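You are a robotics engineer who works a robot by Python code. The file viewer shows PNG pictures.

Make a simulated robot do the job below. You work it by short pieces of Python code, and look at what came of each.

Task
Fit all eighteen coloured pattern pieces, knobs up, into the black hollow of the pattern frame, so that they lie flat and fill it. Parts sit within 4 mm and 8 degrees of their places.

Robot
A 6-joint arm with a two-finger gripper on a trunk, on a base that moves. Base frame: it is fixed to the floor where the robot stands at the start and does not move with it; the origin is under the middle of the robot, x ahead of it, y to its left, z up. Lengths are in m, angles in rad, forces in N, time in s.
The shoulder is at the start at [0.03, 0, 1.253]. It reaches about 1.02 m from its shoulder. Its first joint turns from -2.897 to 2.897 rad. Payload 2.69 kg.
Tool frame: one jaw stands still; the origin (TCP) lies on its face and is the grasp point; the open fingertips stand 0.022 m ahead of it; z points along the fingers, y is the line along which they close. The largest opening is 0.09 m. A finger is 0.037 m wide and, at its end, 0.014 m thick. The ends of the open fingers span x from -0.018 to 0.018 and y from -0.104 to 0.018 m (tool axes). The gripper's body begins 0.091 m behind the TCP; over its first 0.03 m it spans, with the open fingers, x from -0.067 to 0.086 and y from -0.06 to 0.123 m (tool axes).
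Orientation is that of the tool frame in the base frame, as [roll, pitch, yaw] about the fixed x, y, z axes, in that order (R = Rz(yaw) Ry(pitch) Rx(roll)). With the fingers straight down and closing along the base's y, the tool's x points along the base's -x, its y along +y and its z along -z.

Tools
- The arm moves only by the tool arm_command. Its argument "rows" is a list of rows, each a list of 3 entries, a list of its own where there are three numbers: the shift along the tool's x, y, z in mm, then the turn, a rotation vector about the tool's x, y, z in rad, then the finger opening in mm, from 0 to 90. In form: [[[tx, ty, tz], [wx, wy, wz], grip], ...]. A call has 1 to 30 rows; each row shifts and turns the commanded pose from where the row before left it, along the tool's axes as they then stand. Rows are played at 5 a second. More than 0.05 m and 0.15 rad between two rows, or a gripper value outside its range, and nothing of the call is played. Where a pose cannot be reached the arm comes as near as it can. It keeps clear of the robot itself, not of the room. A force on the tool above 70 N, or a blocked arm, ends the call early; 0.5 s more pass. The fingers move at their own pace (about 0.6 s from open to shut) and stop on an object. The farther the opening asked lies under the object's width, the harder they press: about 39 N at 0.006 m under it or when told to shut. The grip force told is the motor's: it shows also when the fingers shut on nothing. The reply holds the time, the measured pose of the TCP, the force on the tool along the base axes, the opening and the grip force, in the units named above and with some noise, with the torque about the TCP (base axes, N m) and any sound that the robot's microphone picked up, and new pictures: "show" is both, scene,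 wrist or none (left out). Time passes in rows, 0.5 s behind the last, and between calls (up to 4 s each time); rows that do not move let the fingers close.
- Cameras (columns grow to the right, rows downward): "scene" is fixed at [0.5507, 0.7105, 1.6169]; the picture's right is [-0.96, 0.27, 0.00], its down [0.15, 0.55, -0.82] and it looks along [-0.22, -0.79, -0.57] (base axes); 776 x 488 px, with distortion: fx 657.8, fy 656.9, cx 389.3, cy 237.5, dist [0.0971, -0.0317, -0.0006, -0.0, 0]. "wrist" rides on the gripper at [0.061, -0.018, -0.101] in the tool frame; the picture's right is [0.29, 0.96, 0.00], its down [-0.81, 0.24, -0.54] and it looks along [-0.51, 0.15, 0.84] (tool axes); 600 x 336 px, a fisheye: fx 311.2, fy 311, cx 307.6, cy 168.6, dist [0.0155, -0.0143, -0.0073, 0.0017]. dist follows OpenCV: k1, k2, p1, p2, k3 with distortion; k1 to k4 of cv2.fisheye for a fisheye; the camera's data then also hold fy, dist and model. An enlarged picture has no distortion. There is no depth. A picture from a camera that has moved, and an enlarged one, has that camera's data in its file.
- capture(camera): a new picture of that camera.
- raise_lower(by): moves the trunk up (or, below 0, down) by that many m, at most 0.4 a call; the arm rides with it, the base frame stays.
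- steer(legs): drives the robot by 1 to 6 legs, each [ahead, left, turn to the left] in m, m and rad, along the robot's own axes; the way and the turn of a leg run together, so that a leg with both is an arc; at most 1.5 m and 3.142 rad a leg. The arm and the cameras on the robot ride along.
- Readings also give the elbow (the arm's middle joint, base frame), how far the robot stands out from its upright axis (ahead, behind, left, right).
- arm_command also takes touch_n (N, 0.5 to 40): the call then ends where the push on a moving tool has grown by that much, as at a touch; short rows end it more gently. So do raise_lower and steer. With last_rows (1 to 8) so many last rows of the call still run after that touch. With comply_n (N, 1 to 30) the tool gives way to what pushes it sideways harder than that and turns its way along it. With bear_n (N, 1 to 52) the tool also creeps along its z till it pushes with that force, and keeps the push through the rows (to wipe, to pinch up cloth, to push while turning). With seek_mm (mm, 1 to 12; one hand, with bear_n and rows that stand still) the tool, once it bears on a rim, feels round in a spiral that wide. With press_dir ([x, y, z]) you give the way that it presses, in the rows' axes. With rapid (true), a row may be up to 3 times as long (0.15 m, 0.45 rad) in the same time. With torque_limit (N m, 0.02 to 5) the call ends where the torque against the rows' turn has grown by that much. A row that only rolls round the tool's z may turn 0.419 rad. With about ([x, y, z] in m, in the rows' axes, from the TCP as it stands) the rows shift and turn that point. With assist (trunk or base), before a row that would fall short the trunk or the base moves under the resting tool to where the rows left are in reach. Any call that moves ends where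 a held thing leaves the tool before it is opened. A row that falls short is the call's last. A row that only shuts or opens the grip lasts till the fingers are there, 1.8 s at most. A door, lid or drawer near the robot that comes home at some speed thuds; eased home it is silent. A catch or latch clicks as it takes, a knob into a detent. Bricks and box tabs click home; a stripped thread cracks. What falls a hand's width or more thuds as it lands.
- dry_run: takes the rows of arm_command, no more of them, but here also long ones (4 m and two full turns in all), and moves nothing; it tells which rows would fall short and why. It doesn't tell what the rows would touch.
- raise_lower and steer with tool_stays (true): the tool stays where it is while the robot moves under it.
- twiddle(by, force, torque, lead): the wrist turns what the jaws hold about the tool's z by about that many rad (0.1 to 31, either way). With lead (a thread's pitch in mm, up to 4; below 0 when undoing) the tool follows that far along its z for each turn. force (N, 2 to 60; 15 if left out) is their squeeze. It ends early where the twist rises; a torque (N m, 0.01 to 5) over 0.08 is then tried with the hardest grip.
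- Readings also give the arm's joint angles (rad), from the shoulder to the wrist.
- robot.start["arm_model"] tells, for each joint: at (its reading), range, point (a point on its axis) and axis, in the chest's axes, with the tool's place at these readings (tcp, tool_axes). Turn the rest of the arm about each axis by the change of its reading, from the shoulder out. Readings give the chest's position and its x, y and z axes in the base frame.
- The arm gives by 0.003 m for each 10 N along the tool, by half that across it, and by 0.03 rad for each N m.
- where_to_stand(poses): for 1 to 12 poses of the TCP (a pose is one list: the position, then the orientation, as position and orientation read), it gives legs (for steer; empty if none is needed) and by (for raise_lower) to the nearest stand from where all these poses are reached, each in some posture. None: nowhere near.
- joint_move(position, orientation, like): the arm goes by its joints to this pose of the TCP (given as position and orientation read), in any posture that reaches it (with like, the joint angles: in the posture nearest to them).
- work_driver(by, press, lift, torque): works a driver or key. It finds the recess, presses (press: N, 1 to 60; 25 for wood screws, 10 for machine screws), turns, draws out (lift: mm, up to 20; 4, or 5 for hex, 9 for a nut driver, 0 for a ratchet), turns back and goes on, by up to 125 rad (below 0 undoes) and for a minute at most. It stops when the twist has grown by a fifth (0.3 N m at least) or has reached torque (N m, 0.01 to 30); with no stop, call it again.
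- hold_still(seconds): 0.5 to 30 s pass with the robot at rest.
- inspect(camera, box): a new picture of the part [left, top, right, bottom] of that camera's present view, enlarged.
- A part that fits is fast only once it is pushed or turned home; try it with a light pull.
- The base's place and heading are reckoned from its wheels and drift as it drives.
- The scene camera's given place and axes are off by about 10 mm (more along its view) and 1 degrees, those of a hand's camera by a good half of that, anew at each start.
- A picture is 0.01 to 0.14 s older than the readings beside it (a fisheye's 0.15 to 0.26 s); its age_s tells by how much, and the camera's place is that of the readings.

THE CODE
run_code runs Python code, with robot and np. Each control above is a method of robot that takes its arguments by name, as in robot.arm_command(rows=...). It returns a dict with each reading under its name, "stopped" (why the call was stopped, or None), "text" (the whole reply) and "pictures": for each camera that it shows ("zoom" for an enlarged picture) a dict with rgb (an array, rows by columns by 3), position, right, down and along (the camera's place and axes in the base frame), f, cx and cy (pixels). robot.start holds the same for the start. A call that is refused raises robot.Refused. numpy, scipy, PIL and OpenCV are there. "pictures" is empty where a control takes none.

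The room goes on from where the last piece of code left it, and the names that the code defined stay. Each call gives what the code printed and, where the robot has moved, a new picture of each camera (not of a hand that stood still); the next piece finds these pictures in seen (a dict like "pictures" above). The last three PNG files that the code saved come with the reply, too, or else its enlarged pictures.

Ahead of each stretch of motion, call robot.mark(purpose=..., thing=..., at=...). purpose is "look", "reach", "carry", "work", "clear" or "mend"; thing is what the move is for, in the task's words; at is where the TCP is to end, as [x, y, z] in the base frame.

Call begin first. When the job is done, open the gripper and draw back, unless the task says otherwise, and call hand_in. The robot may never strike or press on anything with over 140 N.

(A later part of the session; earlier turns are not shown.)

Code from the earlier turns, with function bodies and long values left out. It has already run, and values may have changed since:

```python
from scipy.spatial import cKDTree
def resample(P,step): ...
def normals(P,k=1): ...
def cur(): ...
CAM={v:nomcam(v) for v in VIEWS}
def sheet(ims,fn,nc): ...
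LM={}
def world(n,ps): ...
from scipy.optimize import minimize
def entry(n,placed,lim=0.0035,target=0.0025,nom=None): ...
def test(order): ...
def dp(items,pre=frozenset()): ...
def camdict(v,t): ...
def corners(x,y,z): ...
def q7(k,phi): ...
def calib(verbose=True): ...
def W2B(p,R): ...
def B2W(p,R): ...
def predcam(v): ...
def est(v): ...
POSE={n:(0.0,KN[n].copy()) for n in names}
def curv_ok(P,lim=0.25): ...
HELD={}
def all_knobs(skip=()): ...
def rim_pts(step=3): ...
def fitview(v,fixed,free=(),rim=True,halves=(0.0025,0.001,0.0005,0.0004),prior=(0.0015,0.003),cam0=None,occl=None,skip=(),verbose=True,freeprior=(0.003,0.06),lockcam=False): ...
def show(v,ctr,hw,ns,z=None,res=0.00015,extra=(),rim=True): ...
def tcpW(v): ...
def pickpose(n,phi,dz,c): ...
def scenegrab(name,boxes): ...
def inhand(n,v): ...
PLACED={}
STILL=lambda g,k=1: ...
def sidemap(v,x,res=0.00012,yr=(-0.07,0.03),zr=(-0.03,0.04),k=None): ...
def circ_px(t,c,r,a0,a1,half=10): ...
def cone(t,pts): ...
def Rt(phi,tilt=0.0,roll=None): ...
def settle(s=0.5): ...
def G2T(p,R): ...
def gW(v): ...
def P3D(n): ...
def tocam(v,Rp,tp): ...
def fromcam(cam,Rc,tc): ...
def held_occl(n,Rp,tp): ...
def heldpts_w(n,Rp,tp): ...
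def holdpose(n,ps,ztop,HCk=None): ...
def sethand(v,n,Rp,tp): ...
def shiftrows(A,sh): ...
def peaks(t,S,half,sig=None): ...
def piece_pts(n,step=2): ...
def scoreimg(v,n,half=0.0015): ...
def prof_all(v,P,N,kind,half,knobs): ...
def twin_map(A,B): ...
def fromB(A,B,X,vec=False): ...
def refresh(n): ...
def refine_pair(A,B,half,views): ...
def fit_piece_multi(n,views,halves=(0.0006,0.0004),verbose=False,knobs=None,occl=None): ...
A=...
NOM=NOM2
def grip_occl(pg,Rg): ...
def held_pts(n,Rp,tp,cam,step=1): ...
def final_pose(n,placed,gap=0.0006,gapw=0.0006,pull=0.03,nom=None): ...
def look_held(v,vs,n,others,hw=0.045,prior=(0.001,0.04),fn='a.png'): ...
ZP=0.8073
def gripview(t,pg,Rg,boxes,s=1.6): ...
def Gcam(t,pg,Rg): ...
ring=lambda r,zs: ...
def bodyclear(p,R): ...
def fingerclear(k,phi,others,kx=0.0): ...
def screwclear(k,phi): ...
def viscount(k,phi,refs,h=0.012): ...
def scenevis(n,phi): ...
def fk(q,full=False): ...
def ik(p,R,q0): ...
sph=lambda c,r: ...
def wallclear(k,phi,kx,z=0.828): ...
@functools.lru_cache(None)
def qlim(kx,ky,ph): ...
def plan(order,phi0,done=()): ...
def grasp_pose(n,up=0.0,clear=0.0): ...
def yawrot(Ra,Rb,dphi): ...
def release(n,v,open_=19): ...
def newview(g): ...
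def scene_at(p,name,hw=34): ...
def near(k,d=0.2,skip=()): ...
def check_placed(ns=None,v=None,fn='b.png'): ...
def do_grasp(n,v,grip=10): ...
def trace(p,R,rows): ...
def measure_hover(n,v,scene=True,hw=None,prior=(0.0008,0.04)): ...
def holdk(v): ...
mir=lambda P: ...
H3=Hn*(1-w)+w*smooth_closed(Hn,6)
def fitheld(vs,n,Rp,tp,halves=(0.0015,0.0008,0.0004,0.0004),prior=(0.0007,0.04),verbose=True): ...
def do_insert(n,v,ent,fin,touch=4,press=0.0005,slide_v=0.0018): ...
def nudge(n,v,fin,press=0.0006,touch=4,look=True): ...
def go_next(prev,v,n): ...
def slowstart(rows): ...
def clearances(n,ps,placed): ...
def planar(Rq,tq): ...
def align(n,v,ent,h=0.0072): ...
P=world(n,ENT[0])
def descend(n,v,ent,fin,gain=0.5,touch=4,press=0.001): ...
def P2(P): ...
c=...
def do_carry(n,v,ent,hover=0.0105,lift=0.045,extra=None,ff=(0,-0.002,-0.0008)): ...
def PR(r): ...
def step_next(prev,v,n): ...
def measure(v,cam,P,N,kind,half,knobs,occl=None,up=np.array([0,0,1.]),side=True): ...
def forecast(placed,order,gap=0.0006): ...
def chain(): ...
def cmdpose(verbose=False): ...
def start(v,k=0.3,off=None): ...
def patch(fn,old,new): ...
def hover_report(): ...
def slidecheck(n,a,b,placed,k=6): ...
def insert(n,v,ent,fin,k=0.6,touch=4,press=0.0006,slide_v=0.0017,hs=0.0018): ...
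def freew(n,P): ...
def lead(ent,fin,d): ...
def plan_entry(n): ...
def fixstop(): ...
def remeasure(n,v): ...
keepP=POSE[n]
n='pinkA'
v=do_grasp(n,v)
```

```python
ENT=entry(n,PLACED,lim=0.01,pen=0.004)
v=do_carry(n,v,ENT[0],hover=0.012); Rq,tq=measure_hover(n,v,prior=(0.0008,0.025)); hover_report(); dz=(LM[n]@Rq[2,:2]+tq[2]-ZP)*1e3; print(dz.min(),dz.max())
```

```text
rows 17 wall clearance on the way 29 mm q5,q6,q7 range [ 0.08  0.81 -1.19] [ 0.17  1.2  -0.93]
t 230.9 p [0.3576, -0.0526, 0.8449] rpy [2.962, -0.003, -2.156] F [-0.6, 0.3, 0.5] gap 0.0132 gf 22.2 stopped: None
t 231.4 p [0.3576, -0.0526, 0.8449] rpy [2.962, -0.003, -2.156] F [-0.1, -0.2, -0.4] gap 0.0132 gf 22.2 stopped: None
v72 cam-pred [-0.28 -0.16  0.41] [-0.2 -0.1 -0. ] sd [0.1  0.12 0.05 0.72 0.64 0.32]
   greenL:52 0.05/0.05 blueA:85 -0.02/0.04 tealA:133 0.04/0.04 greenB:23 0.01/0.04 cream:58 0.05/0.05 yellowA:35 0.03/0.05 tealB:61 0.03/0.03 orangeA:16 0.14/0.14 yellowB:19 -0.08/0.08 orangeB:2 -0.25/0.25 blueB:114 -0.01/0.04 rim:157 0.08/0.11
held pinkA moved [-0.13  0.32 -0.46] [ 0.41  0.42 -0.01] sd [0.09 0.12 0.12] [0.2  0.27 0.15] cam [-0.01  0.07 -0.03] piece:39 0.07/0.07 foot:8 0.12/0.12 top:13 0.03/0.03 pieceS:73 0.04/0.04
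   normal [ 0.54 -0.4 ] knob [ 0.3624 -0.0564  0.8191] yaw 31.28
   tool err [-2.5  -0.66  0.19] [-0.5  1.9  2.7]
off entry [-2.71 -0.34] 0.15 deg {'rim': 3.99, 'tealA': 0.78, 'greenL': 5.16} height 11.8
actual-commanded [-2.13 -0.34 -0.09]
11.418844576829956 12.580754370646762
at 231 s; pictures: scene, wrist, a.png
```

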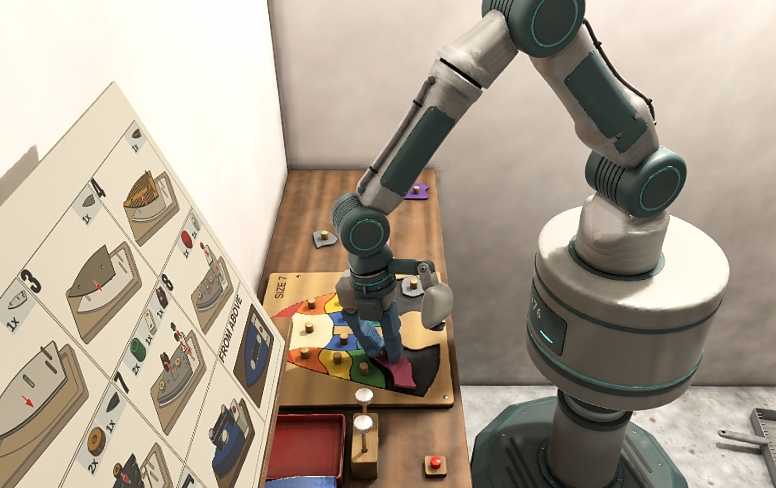

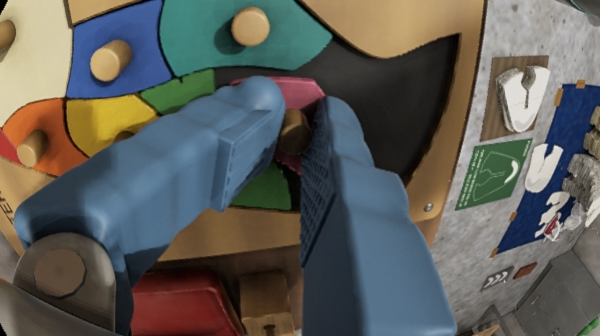

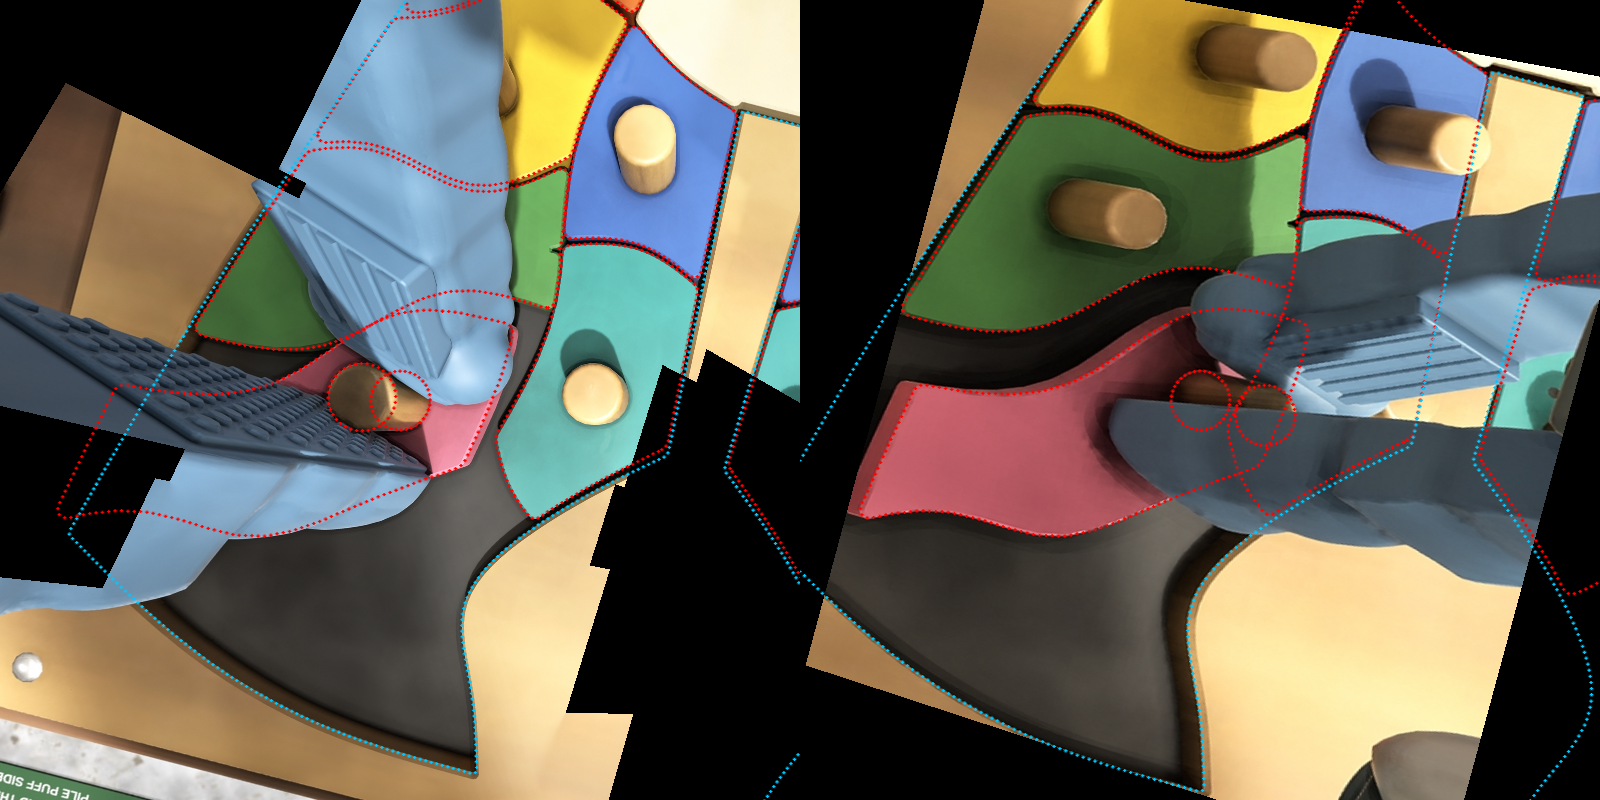

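```python
pl=dict(PLACED); pl['greenL']=(NOM['greenL'][0]+0.002,NOM['greenL'][1]+[0.0005,-0.0002]); FIN=final_pose(n,pl); print(FIN[1:],slidecheck(n,ENT[0],FIN[0],pl))
v=insert(n,v,ENT[0],lead(ENT[0],FIN[0],0.0003),k=0.55,slide_v=0.0017,press=0.0004)
```

```text
(array([ 0.71843595, -0.23304927, -0.01238365]), np.float64(0.5187281069548411), np.float64(0.919832371225852)) [2.22 1.87 1.55 1.25 0.91 0.52]
t 234.3 p [0.3652, -0.0571, 0.8343] rpy [2.976, -0.006, -2.25] F [0.5, 0.6, 1.5] gap 0.0132 gf 21.4 stopped: None
t 234.8 p [0.3651, -0.0573, 0.8343] rpy [2.976, -0.006, -2.25] F [-0.2, 1.1, 0.9] gap 0.0132 gf 22.6 stopped: None
v73 cam-pred [0.59 0.43 0.11] [ 0.7  0.1 -0.7] sd [0.11 0.1  0.05 0.69 0.74 0.34]
   blueA:87 -0.02/0.04 tealA:86 0.08/0.08 greenB:25 0.01/0.04 cream:50 0.05/0.05 yellowA:20 0.01/0.02 tealB:63 0.03/0.03 orangeA:11 0.15/0.15 yellowB:17 -0.07/0.07 orangeB:1 -0.24/0.24 blueB:109 0.01/0.05 rim:156 0.06/0.08
held pinkA moved [ 0.03  0.08 -0.09] [0.14 0.11 0.16] sd [0.08 0.11 0.13] [0.23 0.26 0.12] cam [ 0.01  0.04 -0.01] piece:37 0.06/0.06 foot:5 0.19/0.19 top:16 0.03/0.04 pieceS:66 0.04/0.04
   normal [ 0.13 -0.02] knob [ 0.3703 -0.0606  0.8073] yaw 26.00
   tool err [-0.6   0.5   0.44] [-2.4  0.3  1.1]
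   FINAL off aim [-0.59  0.5 ] 0.22 deg top above seated level -0.07..0.05 mm {'rim': 0.69, 'tealA': 0.88, 'greenL': 0.0} off nominal [0.36 0.07]
actual-commanded [-1.82  0.31  0.46]
at 235 s; pictures: scene, wrist, a.png
```

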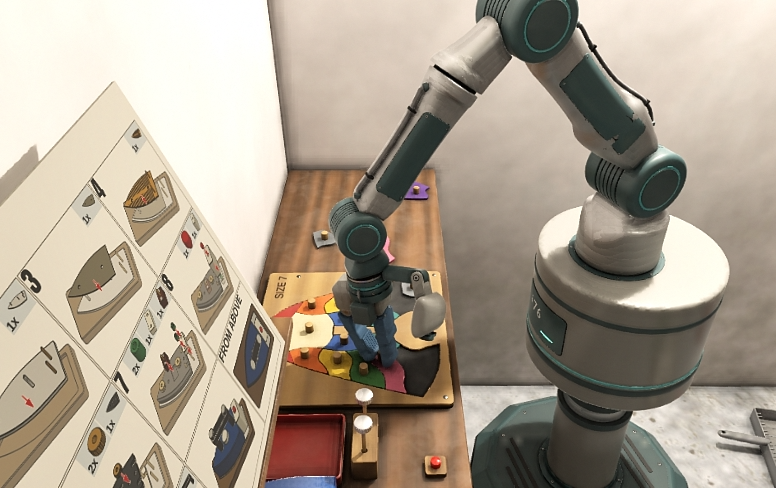

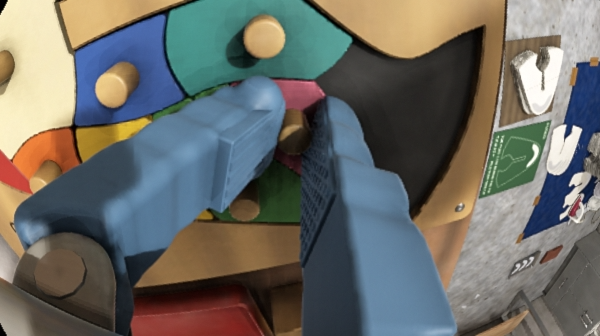

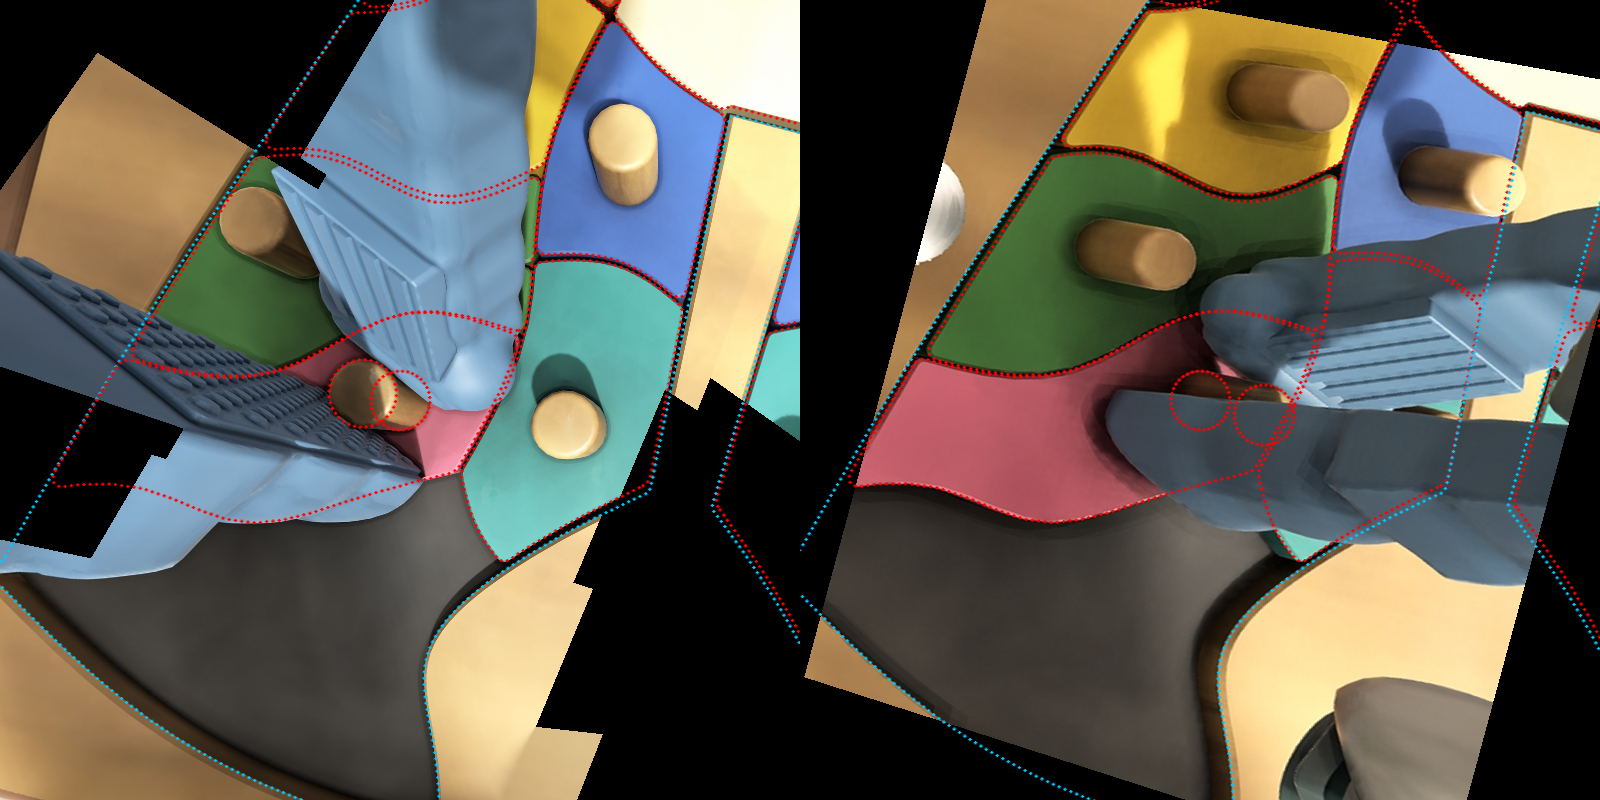

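```python
scenegrab('scene_p',[[340,215,430,275]])
fit_piece_multi('pinkB',[('scene_p',1)],halves=(0.002,0.001,0.0005),verbose=True,occl=grip_occl(*gW(v)))
v=step_next('pinkA',v,'pinkB'); n='pinkB'
```

```text
t 235.6 p [0.3663, -0.0562, 0.835] rpy [2.974, -0.006, -2.25] F [-0.2, -0.1, -0.4] gap 0.0192 gf 0.1 stopped: None
rows 12 detour 0 wall clearance 144 q5,q6,q7 [-0.18  0.77 -2.25] [ 0.17  0.86 -0.85]
t 239.2 p [0.2842, -0.4002, 0.8557] rpy [2.965, 0.002, -1.217] F [-0.3, 0.3, -0.5] gap 0.0192 gf 0.2 stopped: None
t 239.7 p [0.2842, -0.4002, 0.8557] rpy [2.965, 0.002, -1.217] F [-0.5, 0.4, 0.6] gap 0.0192 gf 0.0 stopped: None
v74 cam-pred [0.22 0.14 0.44] [-1.8  0.3 -1.2] sd [0.28 0.22 0.1  1.42 1.56 1.07]
   greyA:123 -0.00/0.03 pinkB:24 0.03/0.04 rim:1 0.08/0.08
he [ 0.0575 -0.0187 -0.1024] [-5.2 -0.6 10.4] Y [-2.3  2.   1.6 -0.4  0.6 -5.2 -2.2] rms [0.44 0.51 0.42 1.43 1.11 0.92]
reach err [1.75 0.88 1.46] [-1.3  1.9  4.6]
pinkA moved [ 0.4  -0.52] 0.55 deg w 175 mad 0.04
      off nominal [ 0.76 -0.45] 0.76 deg
tealA moved [ 0.01 -0.02] -0.07 deg w 59 mad 0.04
      off nominal [ 1.29 -0.41] 0.32 deg
greenL moved [0.47 0.2 ] 0.21 deg w 54 mad 0.04
      off nominal [ 0.19 -0.34] 0.37 deg
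release shift in tool x,y [ 0.15 -0.62] {'rim': 1.2, 'tealA': 0.59, 'greenL': 0.28}
at 240 s; pictures: scene, wrist, a.png
```

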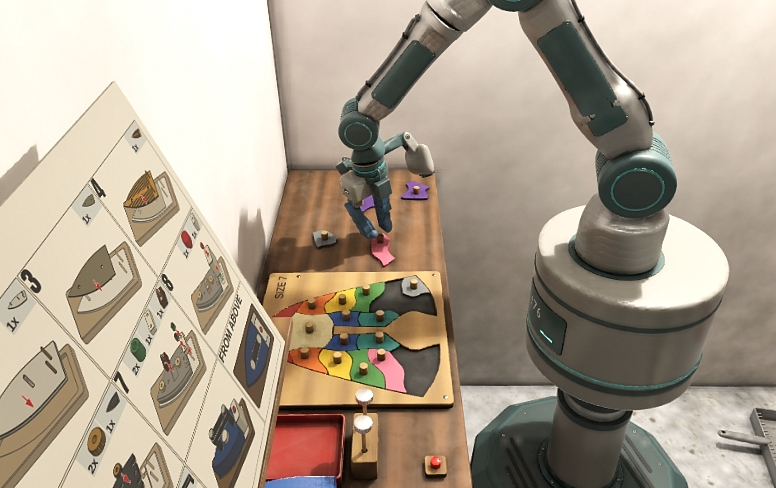

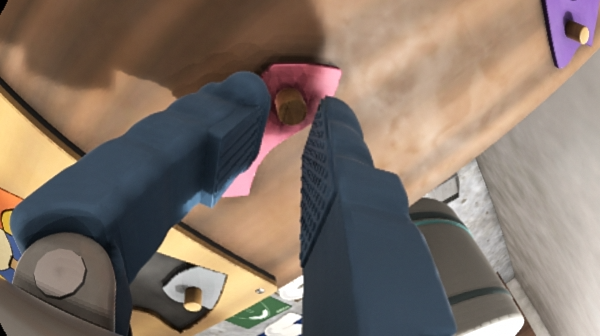

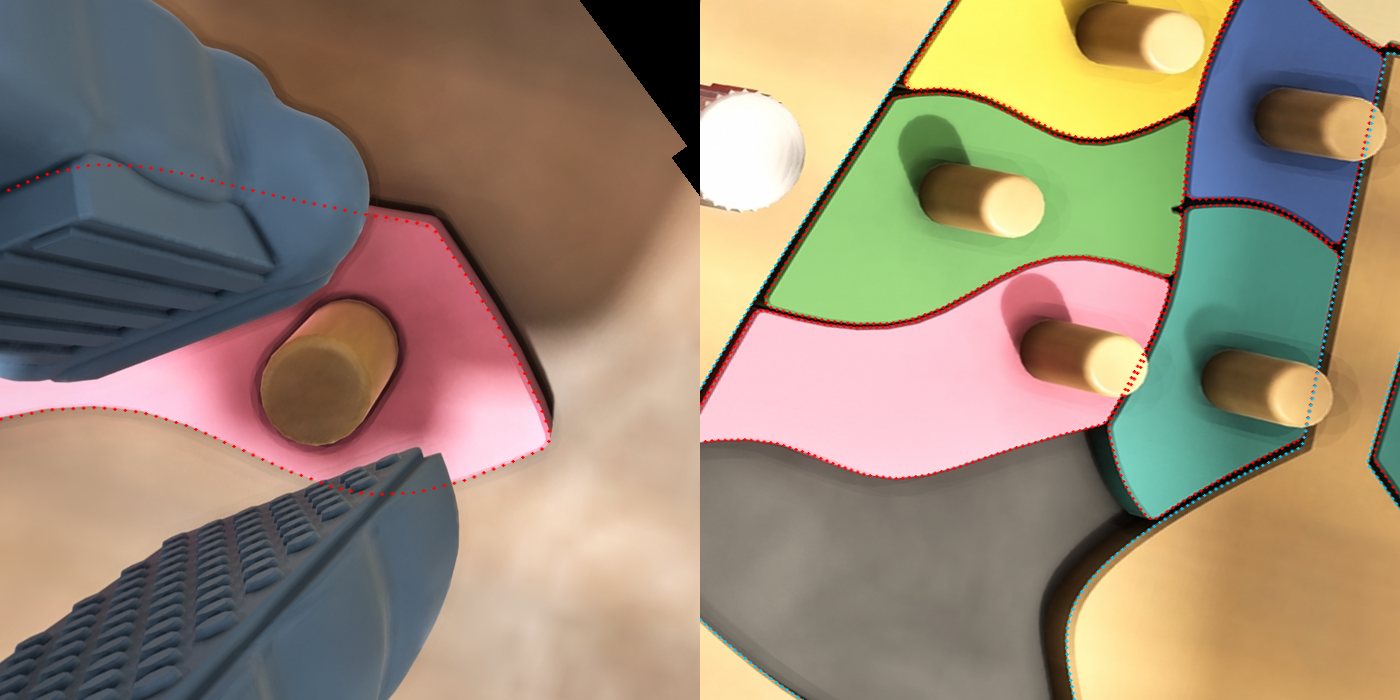

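```python
v=do_grasp(n,v); FIN=plan_entry(n)
from matplotlib.path import Path as _P
P=LM[n]; A=0.5*np.sum(P[:-1,0]*P[1:,1]-P[1:,0]*P[:-1,1]); c=np.array([np.sum((P[:-1,i]+P[1:,i])*(P[:-1,0]*P[1:,1]-P[1:,0]*P[:-1,1])) for i in (0,1)])/(6*A)
print('area',abs(A)*1e6,'COM in tool',(HELD['R']@np.r_[c,0]*1e3).round(1))
```

```text
t 241.5 p [0.2794, -0.4027, 0.827] rpy [2.965, 0.004, -1.217] F [-0.2, -0.6, -0.5] gap 0.0128 gf 21.7 stopped: None
t 242.0 p [0.2792, -0.4027, 0.827] rpy [2.965, 0.004, -1.218] F [0.6, -0.7, 0.7] gap 0.0128 gf 21.9 stopped: None
v75 cam-pred [-0.2  -0.38  0.85] [-0.8 -0.6  0.4] sd [0.32 0.4  0.37 2.75 2.78 2.44]
   greyA:80 0.00/0.03
held pinkB moved [-0.08 -0.65  0.34] [-0.53 -0.   -0.53] sd [0.11 0.21 0.26] [0.18 0.25 0.11] cam [-0.07 -0.09  0.18] piece:59 0.01/0.04 foot:16 -0.01/0.03 top:15 0.03/0.04 pieceS:54 -0.00/0.06
   foot [ 0.31 -4.2  25.29] normal in level frame [-0.5  -0.18] z 0.8018 tool err [-0.34 -0.57 -0.26]
final (array([ 0.9182692 , -0.28685365, -0.30812398]), np.float64(0.6595845100524511), np.float64(2.306642034966489))
0.0035 0.94 [ 0.85 -0.02 -0.34] [0.94 0.89 0.83 0.77 0.71 0.65]
0.006 0.94 [ 0.86 -0.02 -0.34] [0.94 0.89 0.83 0.77 0.71 0.65]
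0.01 0.94 [ 0.86 -0.02 -0.34] [0.94 0.89 0.83 0.77 0.71 0.65]
Traceback (most recent call last):
  File "code158", line 2, in <module>
    from matplotlib.path import Path as _P
ModuleNotFoundError: No module named 'matplotlib'
at 242 s; pictures: scene, wrist, a.png
```

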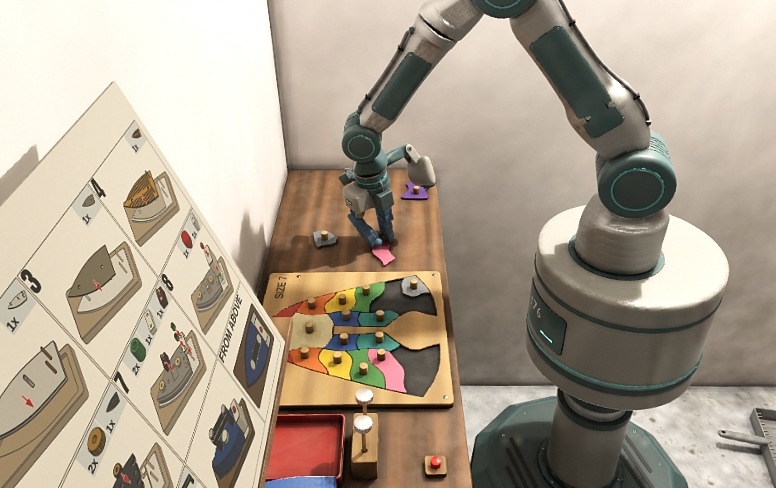

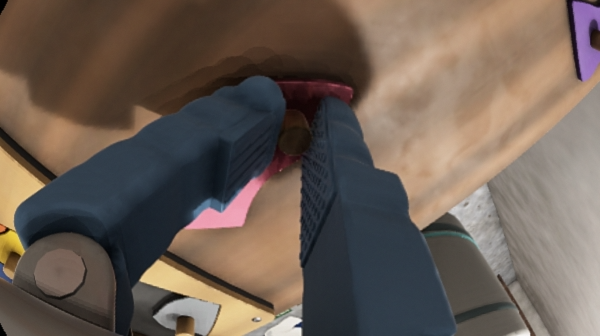

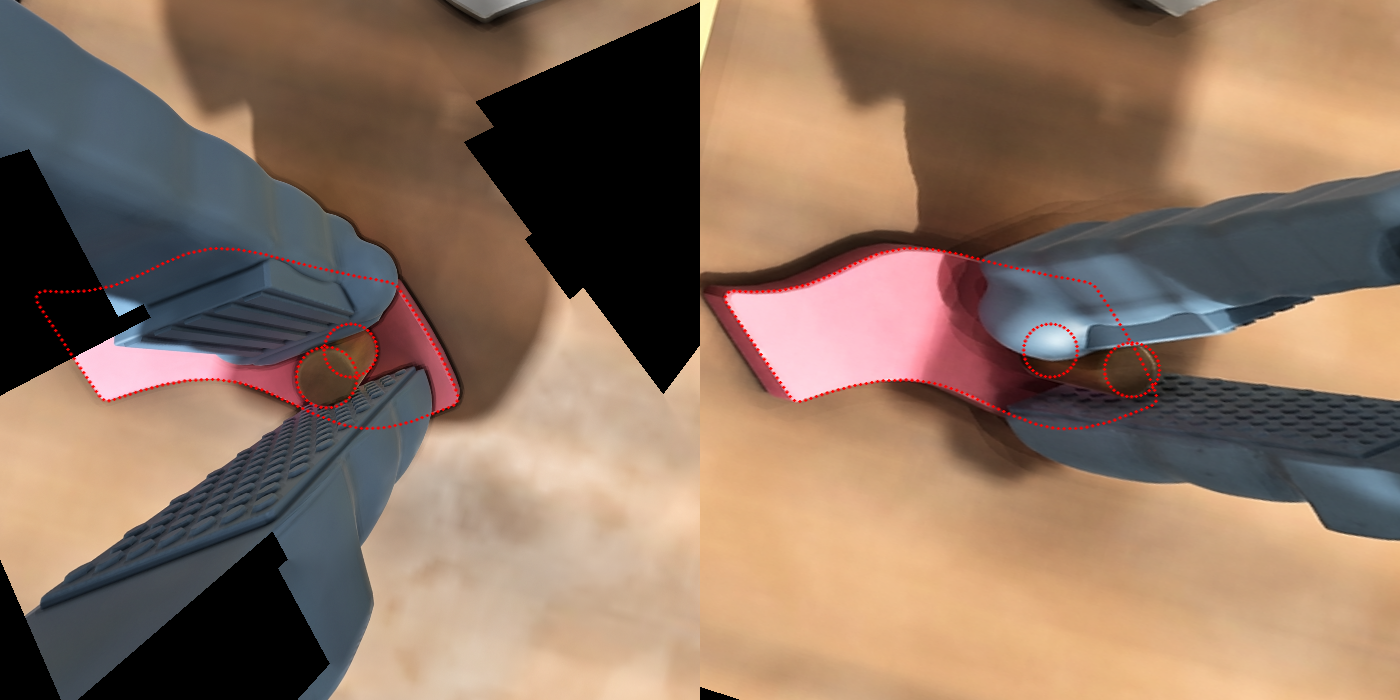

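```python
def entry_search(n,placed,R=0.02,A=15,N=60,seed=0):
    nom=NOM[n]; Qs=[resample(H3,0.0002)]+[resample(world(m,ps),0.0002) for m,ps in placed.items() if np.linalg.norm(ps[1]-nom[1])<0.16]
    Q=np.vstack(Qs); Nn=np.vstack([normals(q,2) for q in Qs]); tr=cKDTree(Q)
    def pose(x): return (nom[0]+np.radians(x[2]),nom[1]+x[:2]*1e-3)
    def clr(x):
        P=world(n,pose(x)); d,k=tr.query(P); s=((P-Q[k])*Nn[k]).sum(1); return (np.where(d<0.0004,s,np.sign(s)*d)*1e3)
    def cost(x):
        c=clr(x); return np.log(np.exp(-np.clip(c,-5,20)/0.1).sum()+np.exp(-2.5/0.1)*30)*0.1+0.0008*(x[:2]**2).sum()
    rg=np.random.default_rng(seed); out=[]
    for i in range(N):
        x0=np.r_[rg.uniform(-R,R,2)*1e3,rg.uniform(-A,A)]*rg.uniform(0.1,1)
        s=minimize(cost,x0,method='Nelder-Mead',options=dict(initial_simplex=x0+np.r_[np.zeros((1,3)),np.eye(3)*1.5],xatol=0.03,fatol=0.003,maxfev=250))
        out.append((clr(s.x).min(),s.x))
    out.sort(key=lambda t:-t[0]); seen_=[]
    for c,x in out:
        if any(np.linalg.norm(x-y)<1.5 for y in seen_) or c<0.5: continue
        seen_.append(x); print(round(c,2),x.round(1),slidecheck(n,pose(x),FIN[0],placed,8))
        if len(seen_)>5: break
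    return [pose(x) for x in seen_]
ES=entry_search(n,PLACED,N=30)
```

```text
0.95 [ 0.9 -0.  -0.4] [0.95 0.91 0.87 0.82 0.78 0.74 0.69 0.65]
at 242 s; pictures: none, as the robot has not moved
```

```python
ENT=entry(n,PLACED); print(clearances(n,ENT[0],PLACED))
v=do_carry(n,v,ENT[0],hover=0.0115,ff=(0,-0.0005,0)); Rq,tq=measure_hover(n,v,prior=(0.0008,0.025)); hover_report(); dz=(LM[n]@Rq[2,:2]+tq[2]-ZP)*1e3; print(dz.min(),dz.max())
```

```text
{'rim': 0.94, 'greyB': 0.97, 'tealB': 1.0, 'greenB': 1.13}
rows 31 wall clearance on the way 113 mm q5,q6,q7 range [-0.18  0.34 -2.25] [0.3  0.85 1.83]
t 249.3 p [0.3394, -0.196, 0.8606] rpy [2.968, 0.015, 1.366] F [-0.4, 0.1, -0.3] gap 0.0128 gf 21.6 stopped: None
t 249.9 p [0.3388, -0.1991, 0.8471] rpy [2.968, 0.014, 1.358] F [0.6, -0.3, -0.5] gap 0.0128 gf 21.2 stopped: None
t 250.4 p [0.3385, -0.1987, 0.8476] rpy [2.968, 0.014, 1.358] F [0.1, -0.4, 0.2] gap 0.0128 gf 21.5 stopped: None
v76 cam-pred [ 1.03  0.61 -0.35] [ 1.8  1.3 -0.6] sd [0.1  0.11 0.07 0.75 0.53 0.37]
   blueA:88 -0.03/0.05 tealA:5 0.05/0.05 greenB:38 0.02/0.03 cream:44 0.06/0.06 tealB:125 0.04/0.04 orangeA:3 0.14/0.14 yellowB:31 -0.09/0.09 orangeB:27 -0.02/0.13 blueB:29 -0.05/0.05 greyB:3 0.05/0.05 rim:151 0.02/0.06
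held pinkB moved [ 0.27 -0.4  -0.73] [-0.67  0.14 -0.55] sd [0.11 0.16 0.2 ] [0.21 0.42 0.11] cam [ 0.01  0.02 -0.02] piece:54 -0.01/0.03 foot:14 0.02/0.03 top:8 0.05/0.05 pieceS:11 0.05/0.05
   normal [0.24 0.72] knob [ 0.3357 -0.1979  0.82  ] yaw 146.11
   tool err [-0.53 -0.98  1.88] [-1.   1.5 -0.9]
off entry [-0.33 -1.47] -0.60 deg {'rim': -0.21, 'greyB': 0.69, 'tealB': 2.46, 'greenB': 0.31} height 12.7
actual-commanded [-0.23 -0.17  1.56]
12.354897987415958 13.70081090679065
at 250 s; pictures: scene, wrist, a.png
```

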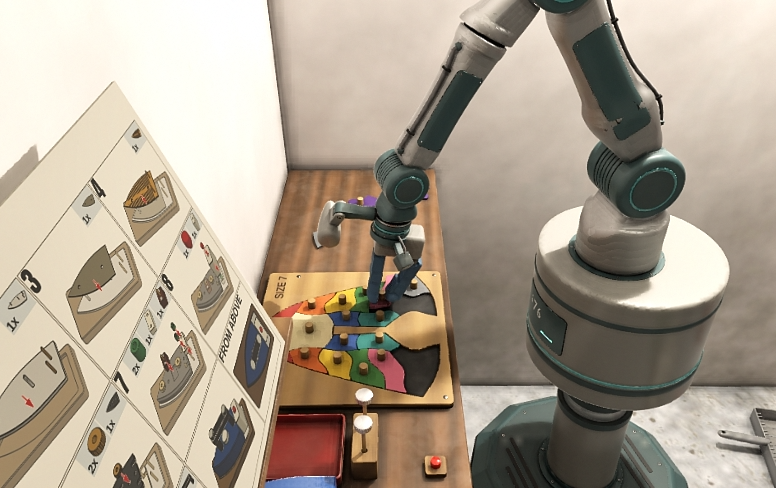

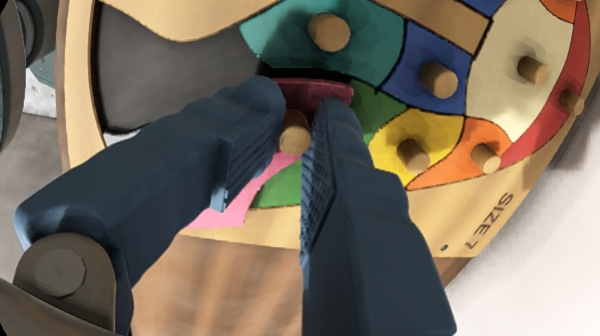

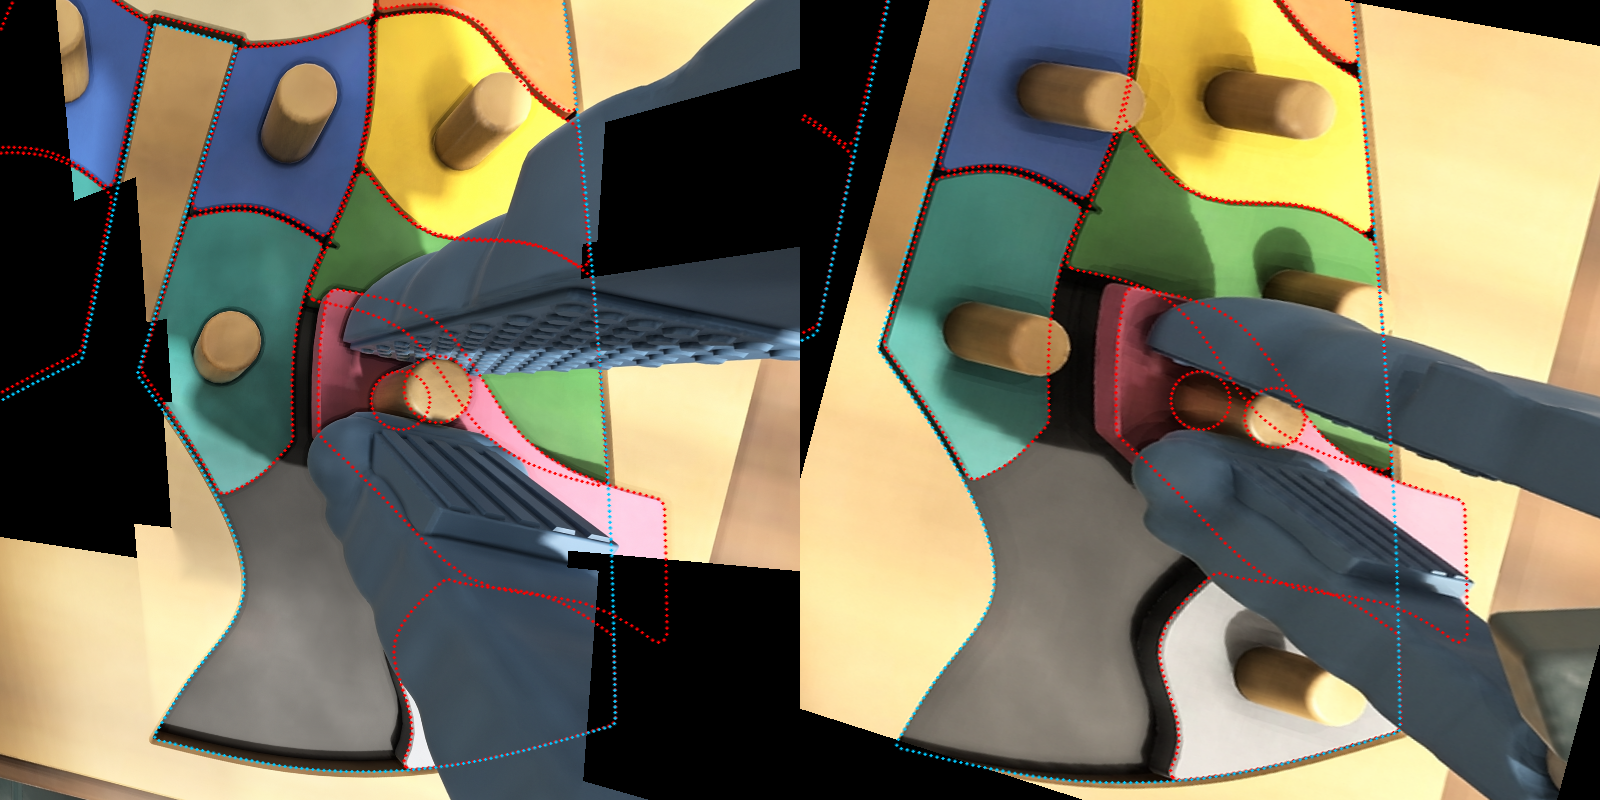

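```python
ex=[(heldpts_w(n,Rq,tq),(0,255,0))]
c=tq[:2]+[-0.015,-0.025]
sheet([show(u,c,0.058,[],z=tq[2],res=0.058/400,extra=ex,rim=False) for u in (v,'scene'+v)],'a.png',2)
```

```text
at 250 s; pictures: a.png
```

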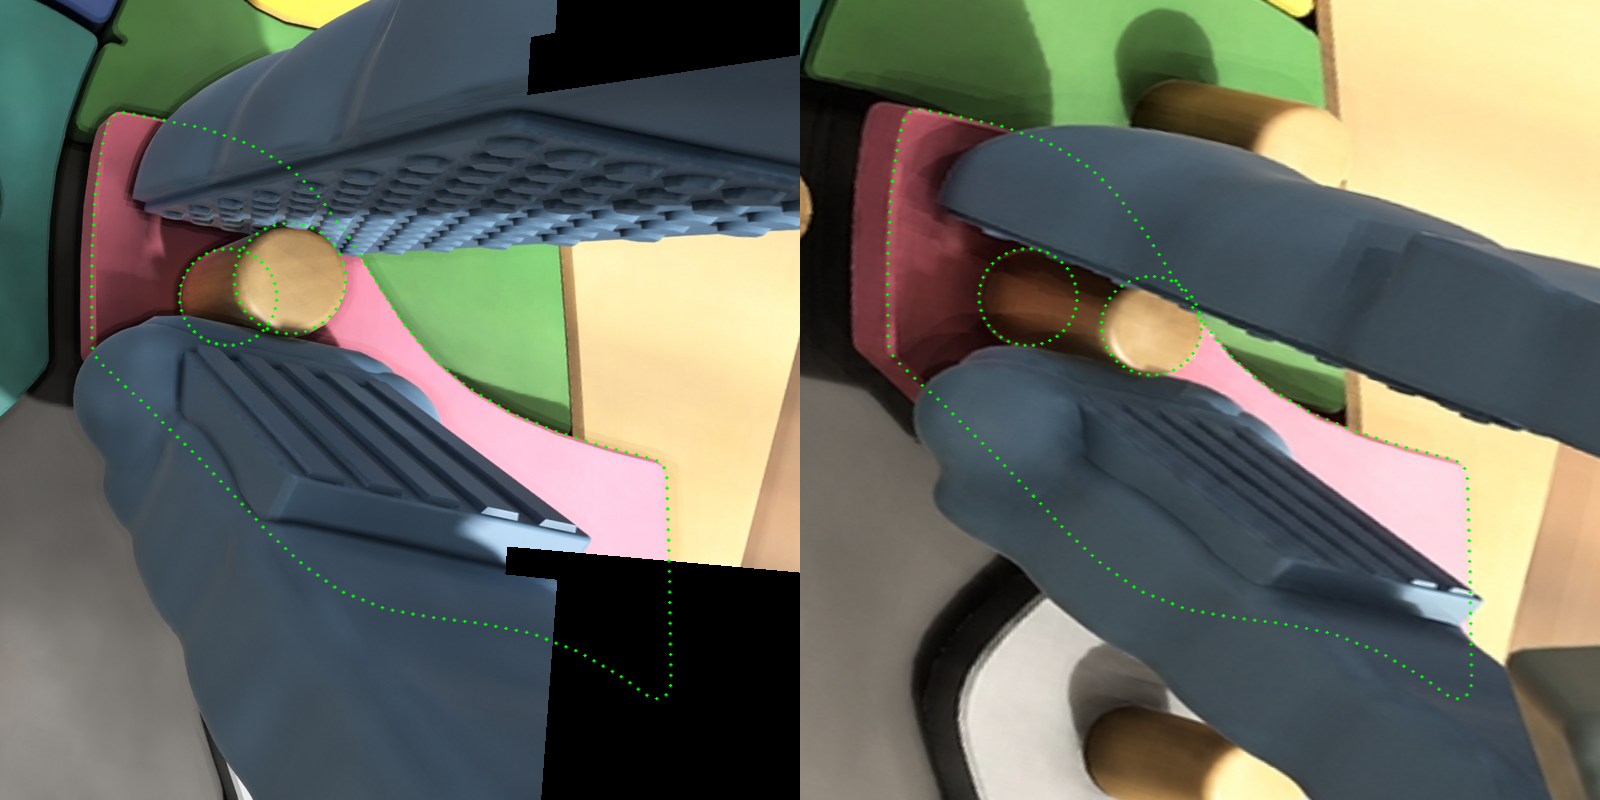

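```python
patch('align',"settle()\n","settle(0.7)\n")
v=align(n,v,ENT[0],h=0.0077,k=0.6); pc,Rc=B2W(*cmdpose()); print('actual-commanded',((tcpW(v)[0]-pc)*1e3).round(2))
Rq,tq=fromcam(CAM[v],*HELD['cam']); ex=[(heldpts_w(n,Rq,tq),(0,255,0))]; c=tq[:2]+[-0.015,-0.025]
sheet([show(u,c,0.058,['greenB','tealB','greyB'],z=tq[2],res=0.058/400,extra=ex) for u in (v,'scene'+v)],'a.png',2)
```

```text
t 251.4 p [0.3386, -0.1964, 0.8434] rpy [2.969, 0.005, 1.366] F [0.7, 0.3, -0.1] gap 0.0128 gf 21.3 stopped: None
t 252.1 p [0.3387, -0.1963, 0.8434] rpy [2.969, 0.005, 1.366] F [-0.3, -0.1, -0.2] gap 0.0128 gf 21.3 stopped: None
v77 cam-pred [ 0.63  0.31 -0.35] [ 1.3  1.  -0.9] sd [0.1  0.11 0.07 0.71 0.55 0.37]
   blueA:89 -0.03/0.05 tealA:9 0.06/0.06 greenB:36 0.01/0.04 cream:45 0.05/0.06 tealB:132 0.04/0.04 orangeA:3 0.13/0.13 yellowB:31 -0.07/0.08 orangeB:25 0.00/0.13 blueB:30 -0.05/0.05 greyB:1 0.04/0.04 rim:156 0.02/0.06
held pinkB moved [ 0.05 -0.07 -0.1 ] [ 0.02 -0.06 -0.04] sd [0.1  0.15 0.17] [0.17 0.29 0.1 ] cam [ 0.01  0.   -0.01] piece:54 -0.01/0.03 foot:15 -0.01/0.04 top:5 0.02/0.02 pieceS:14 0.01/0.08
   normal [0.1 0.2] knob [ 0.3355 -0.1962  0.8159] yaw 146.60
   tool err [-0.49  0.51  1.  ] [-3.8  2.7 -1.4]
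   off entry [-0.52  0.34] -0.12 deg height 8.5..8.9 clearances {'rim': 1.36, 'greyB': 0.17, 'tealB': 0.69, 'greenB': 1.74}
actual-commanded [-0.7   0.4   1.99]
at 252 s; pictures: scene, wrist, a.png
```

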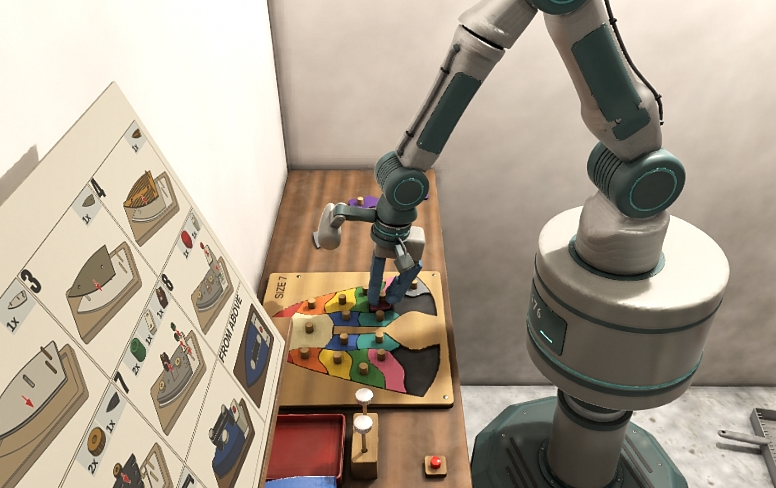

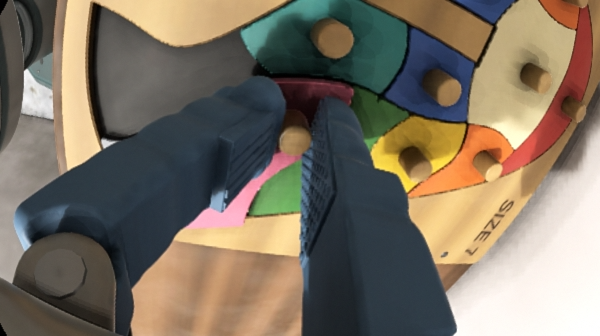

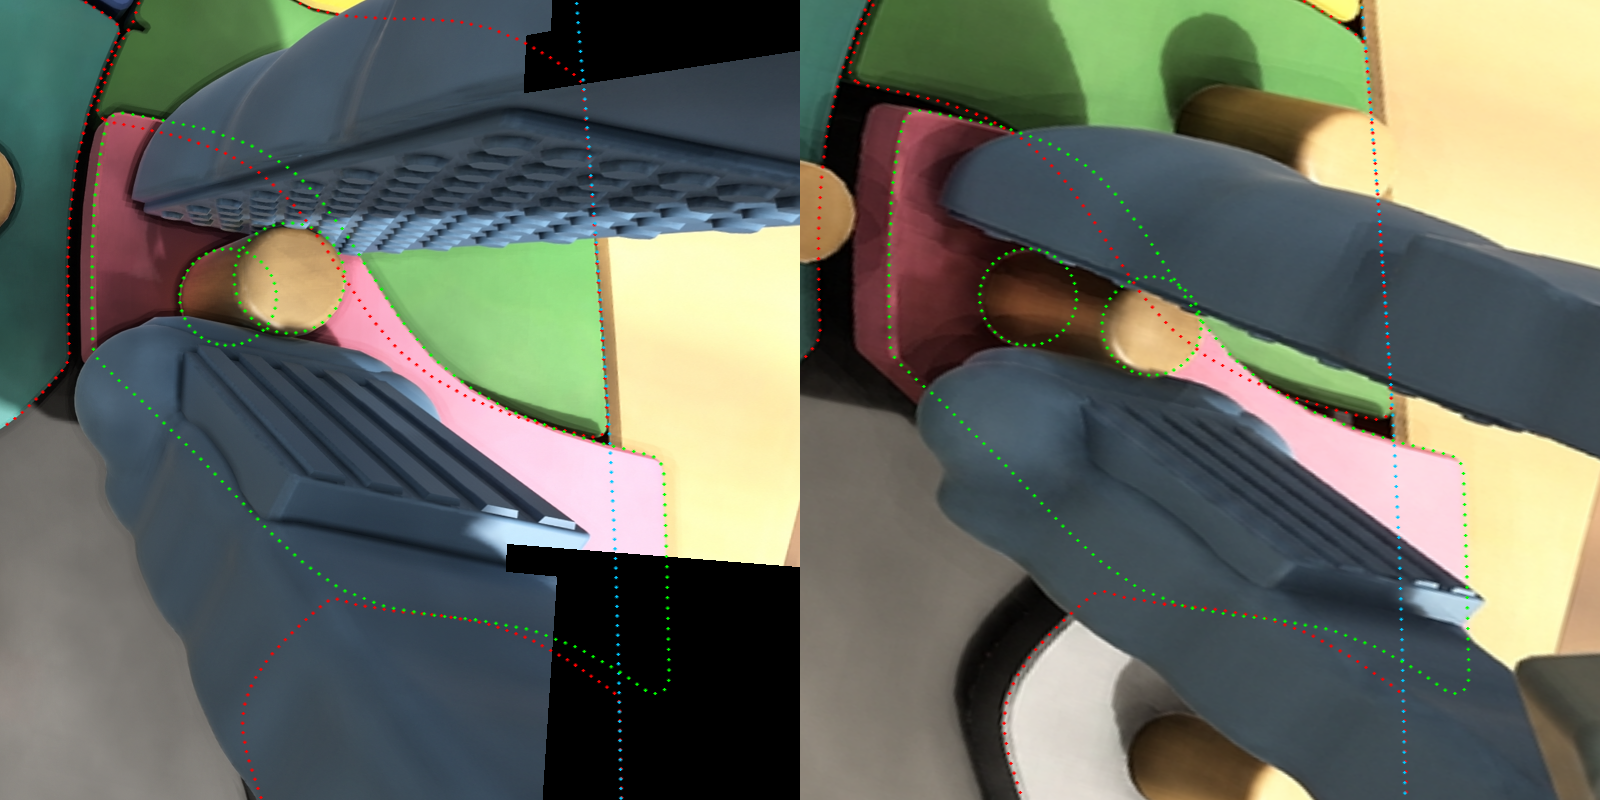

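```python
patch('insert',"settle()\n","settle(0.7)\n")
v=insert(n,v,ENT[0],FIN[0],k=0.65,slide_v=0.0013,press=0.0005)
```

```text
t 254.0 p [0.3402, -0.1963, 0.8332] rpy [2.973, 0.0, 1.374] F [-0.2, 1.3, 2.6] gap 0.0128 gf 21.8 stopped: None
t 254.7 p [0.34, -0.1963, 0.8332] rpy [2.973, 0.0, 1.374] F [-1.0, 0.3, 0.5] gap 0.0128 gf 21.7 stopped: None
v78 cam-pred [-0.36  0.08  0.32] [3.3 0.4 0.6] sd [0.11 0.11 0.07 0.74 0.61 0.41]
   blueA:82 -0.04/0.05 tealA:8 0.05/0.05 greenB:35 0.01/0.03 cream:34 0.02/0.04 tealB:96 0.04/0.04 yellowB:29 -0.06/0.07 orangeB:21 0.04/0.14 blueB:27 -0.04/0.04 rim:152 0.03/0.07
held pinkB moved [-0.04 -0.02  0.03] [-0.24  0.07 -0.09] sd [0.09 0.14 0.17] [0.17 0.26 0.1 ] cam [ 0.01  0.01 -0.01] piece:68 -0.00/0.02 foot:13 0.02/0.03 top:9 0.03/0.03 pieceS:9 0.02/0.02
   normal [ 0.14 -0.05] knob [ 0.3361 -0.1968  0.807 ] yaw 147.04
   tool err [ 0.07 -0.1   0.19] [5.  1.1 6.5]
   FINAL off aim [-0.01 -0.04] 0.29 deg top above seated level -0.32..-0.18 mm {'rim': 0.47, 'greyB': 1.65, 'tealB': 1.17, 'greenB': 0.91} off nominal [ 0.91 -0.32]
actual-commanded [-0.48  0.11  1.54]
at 255 s; pictures: scene, wrist, a.png
```

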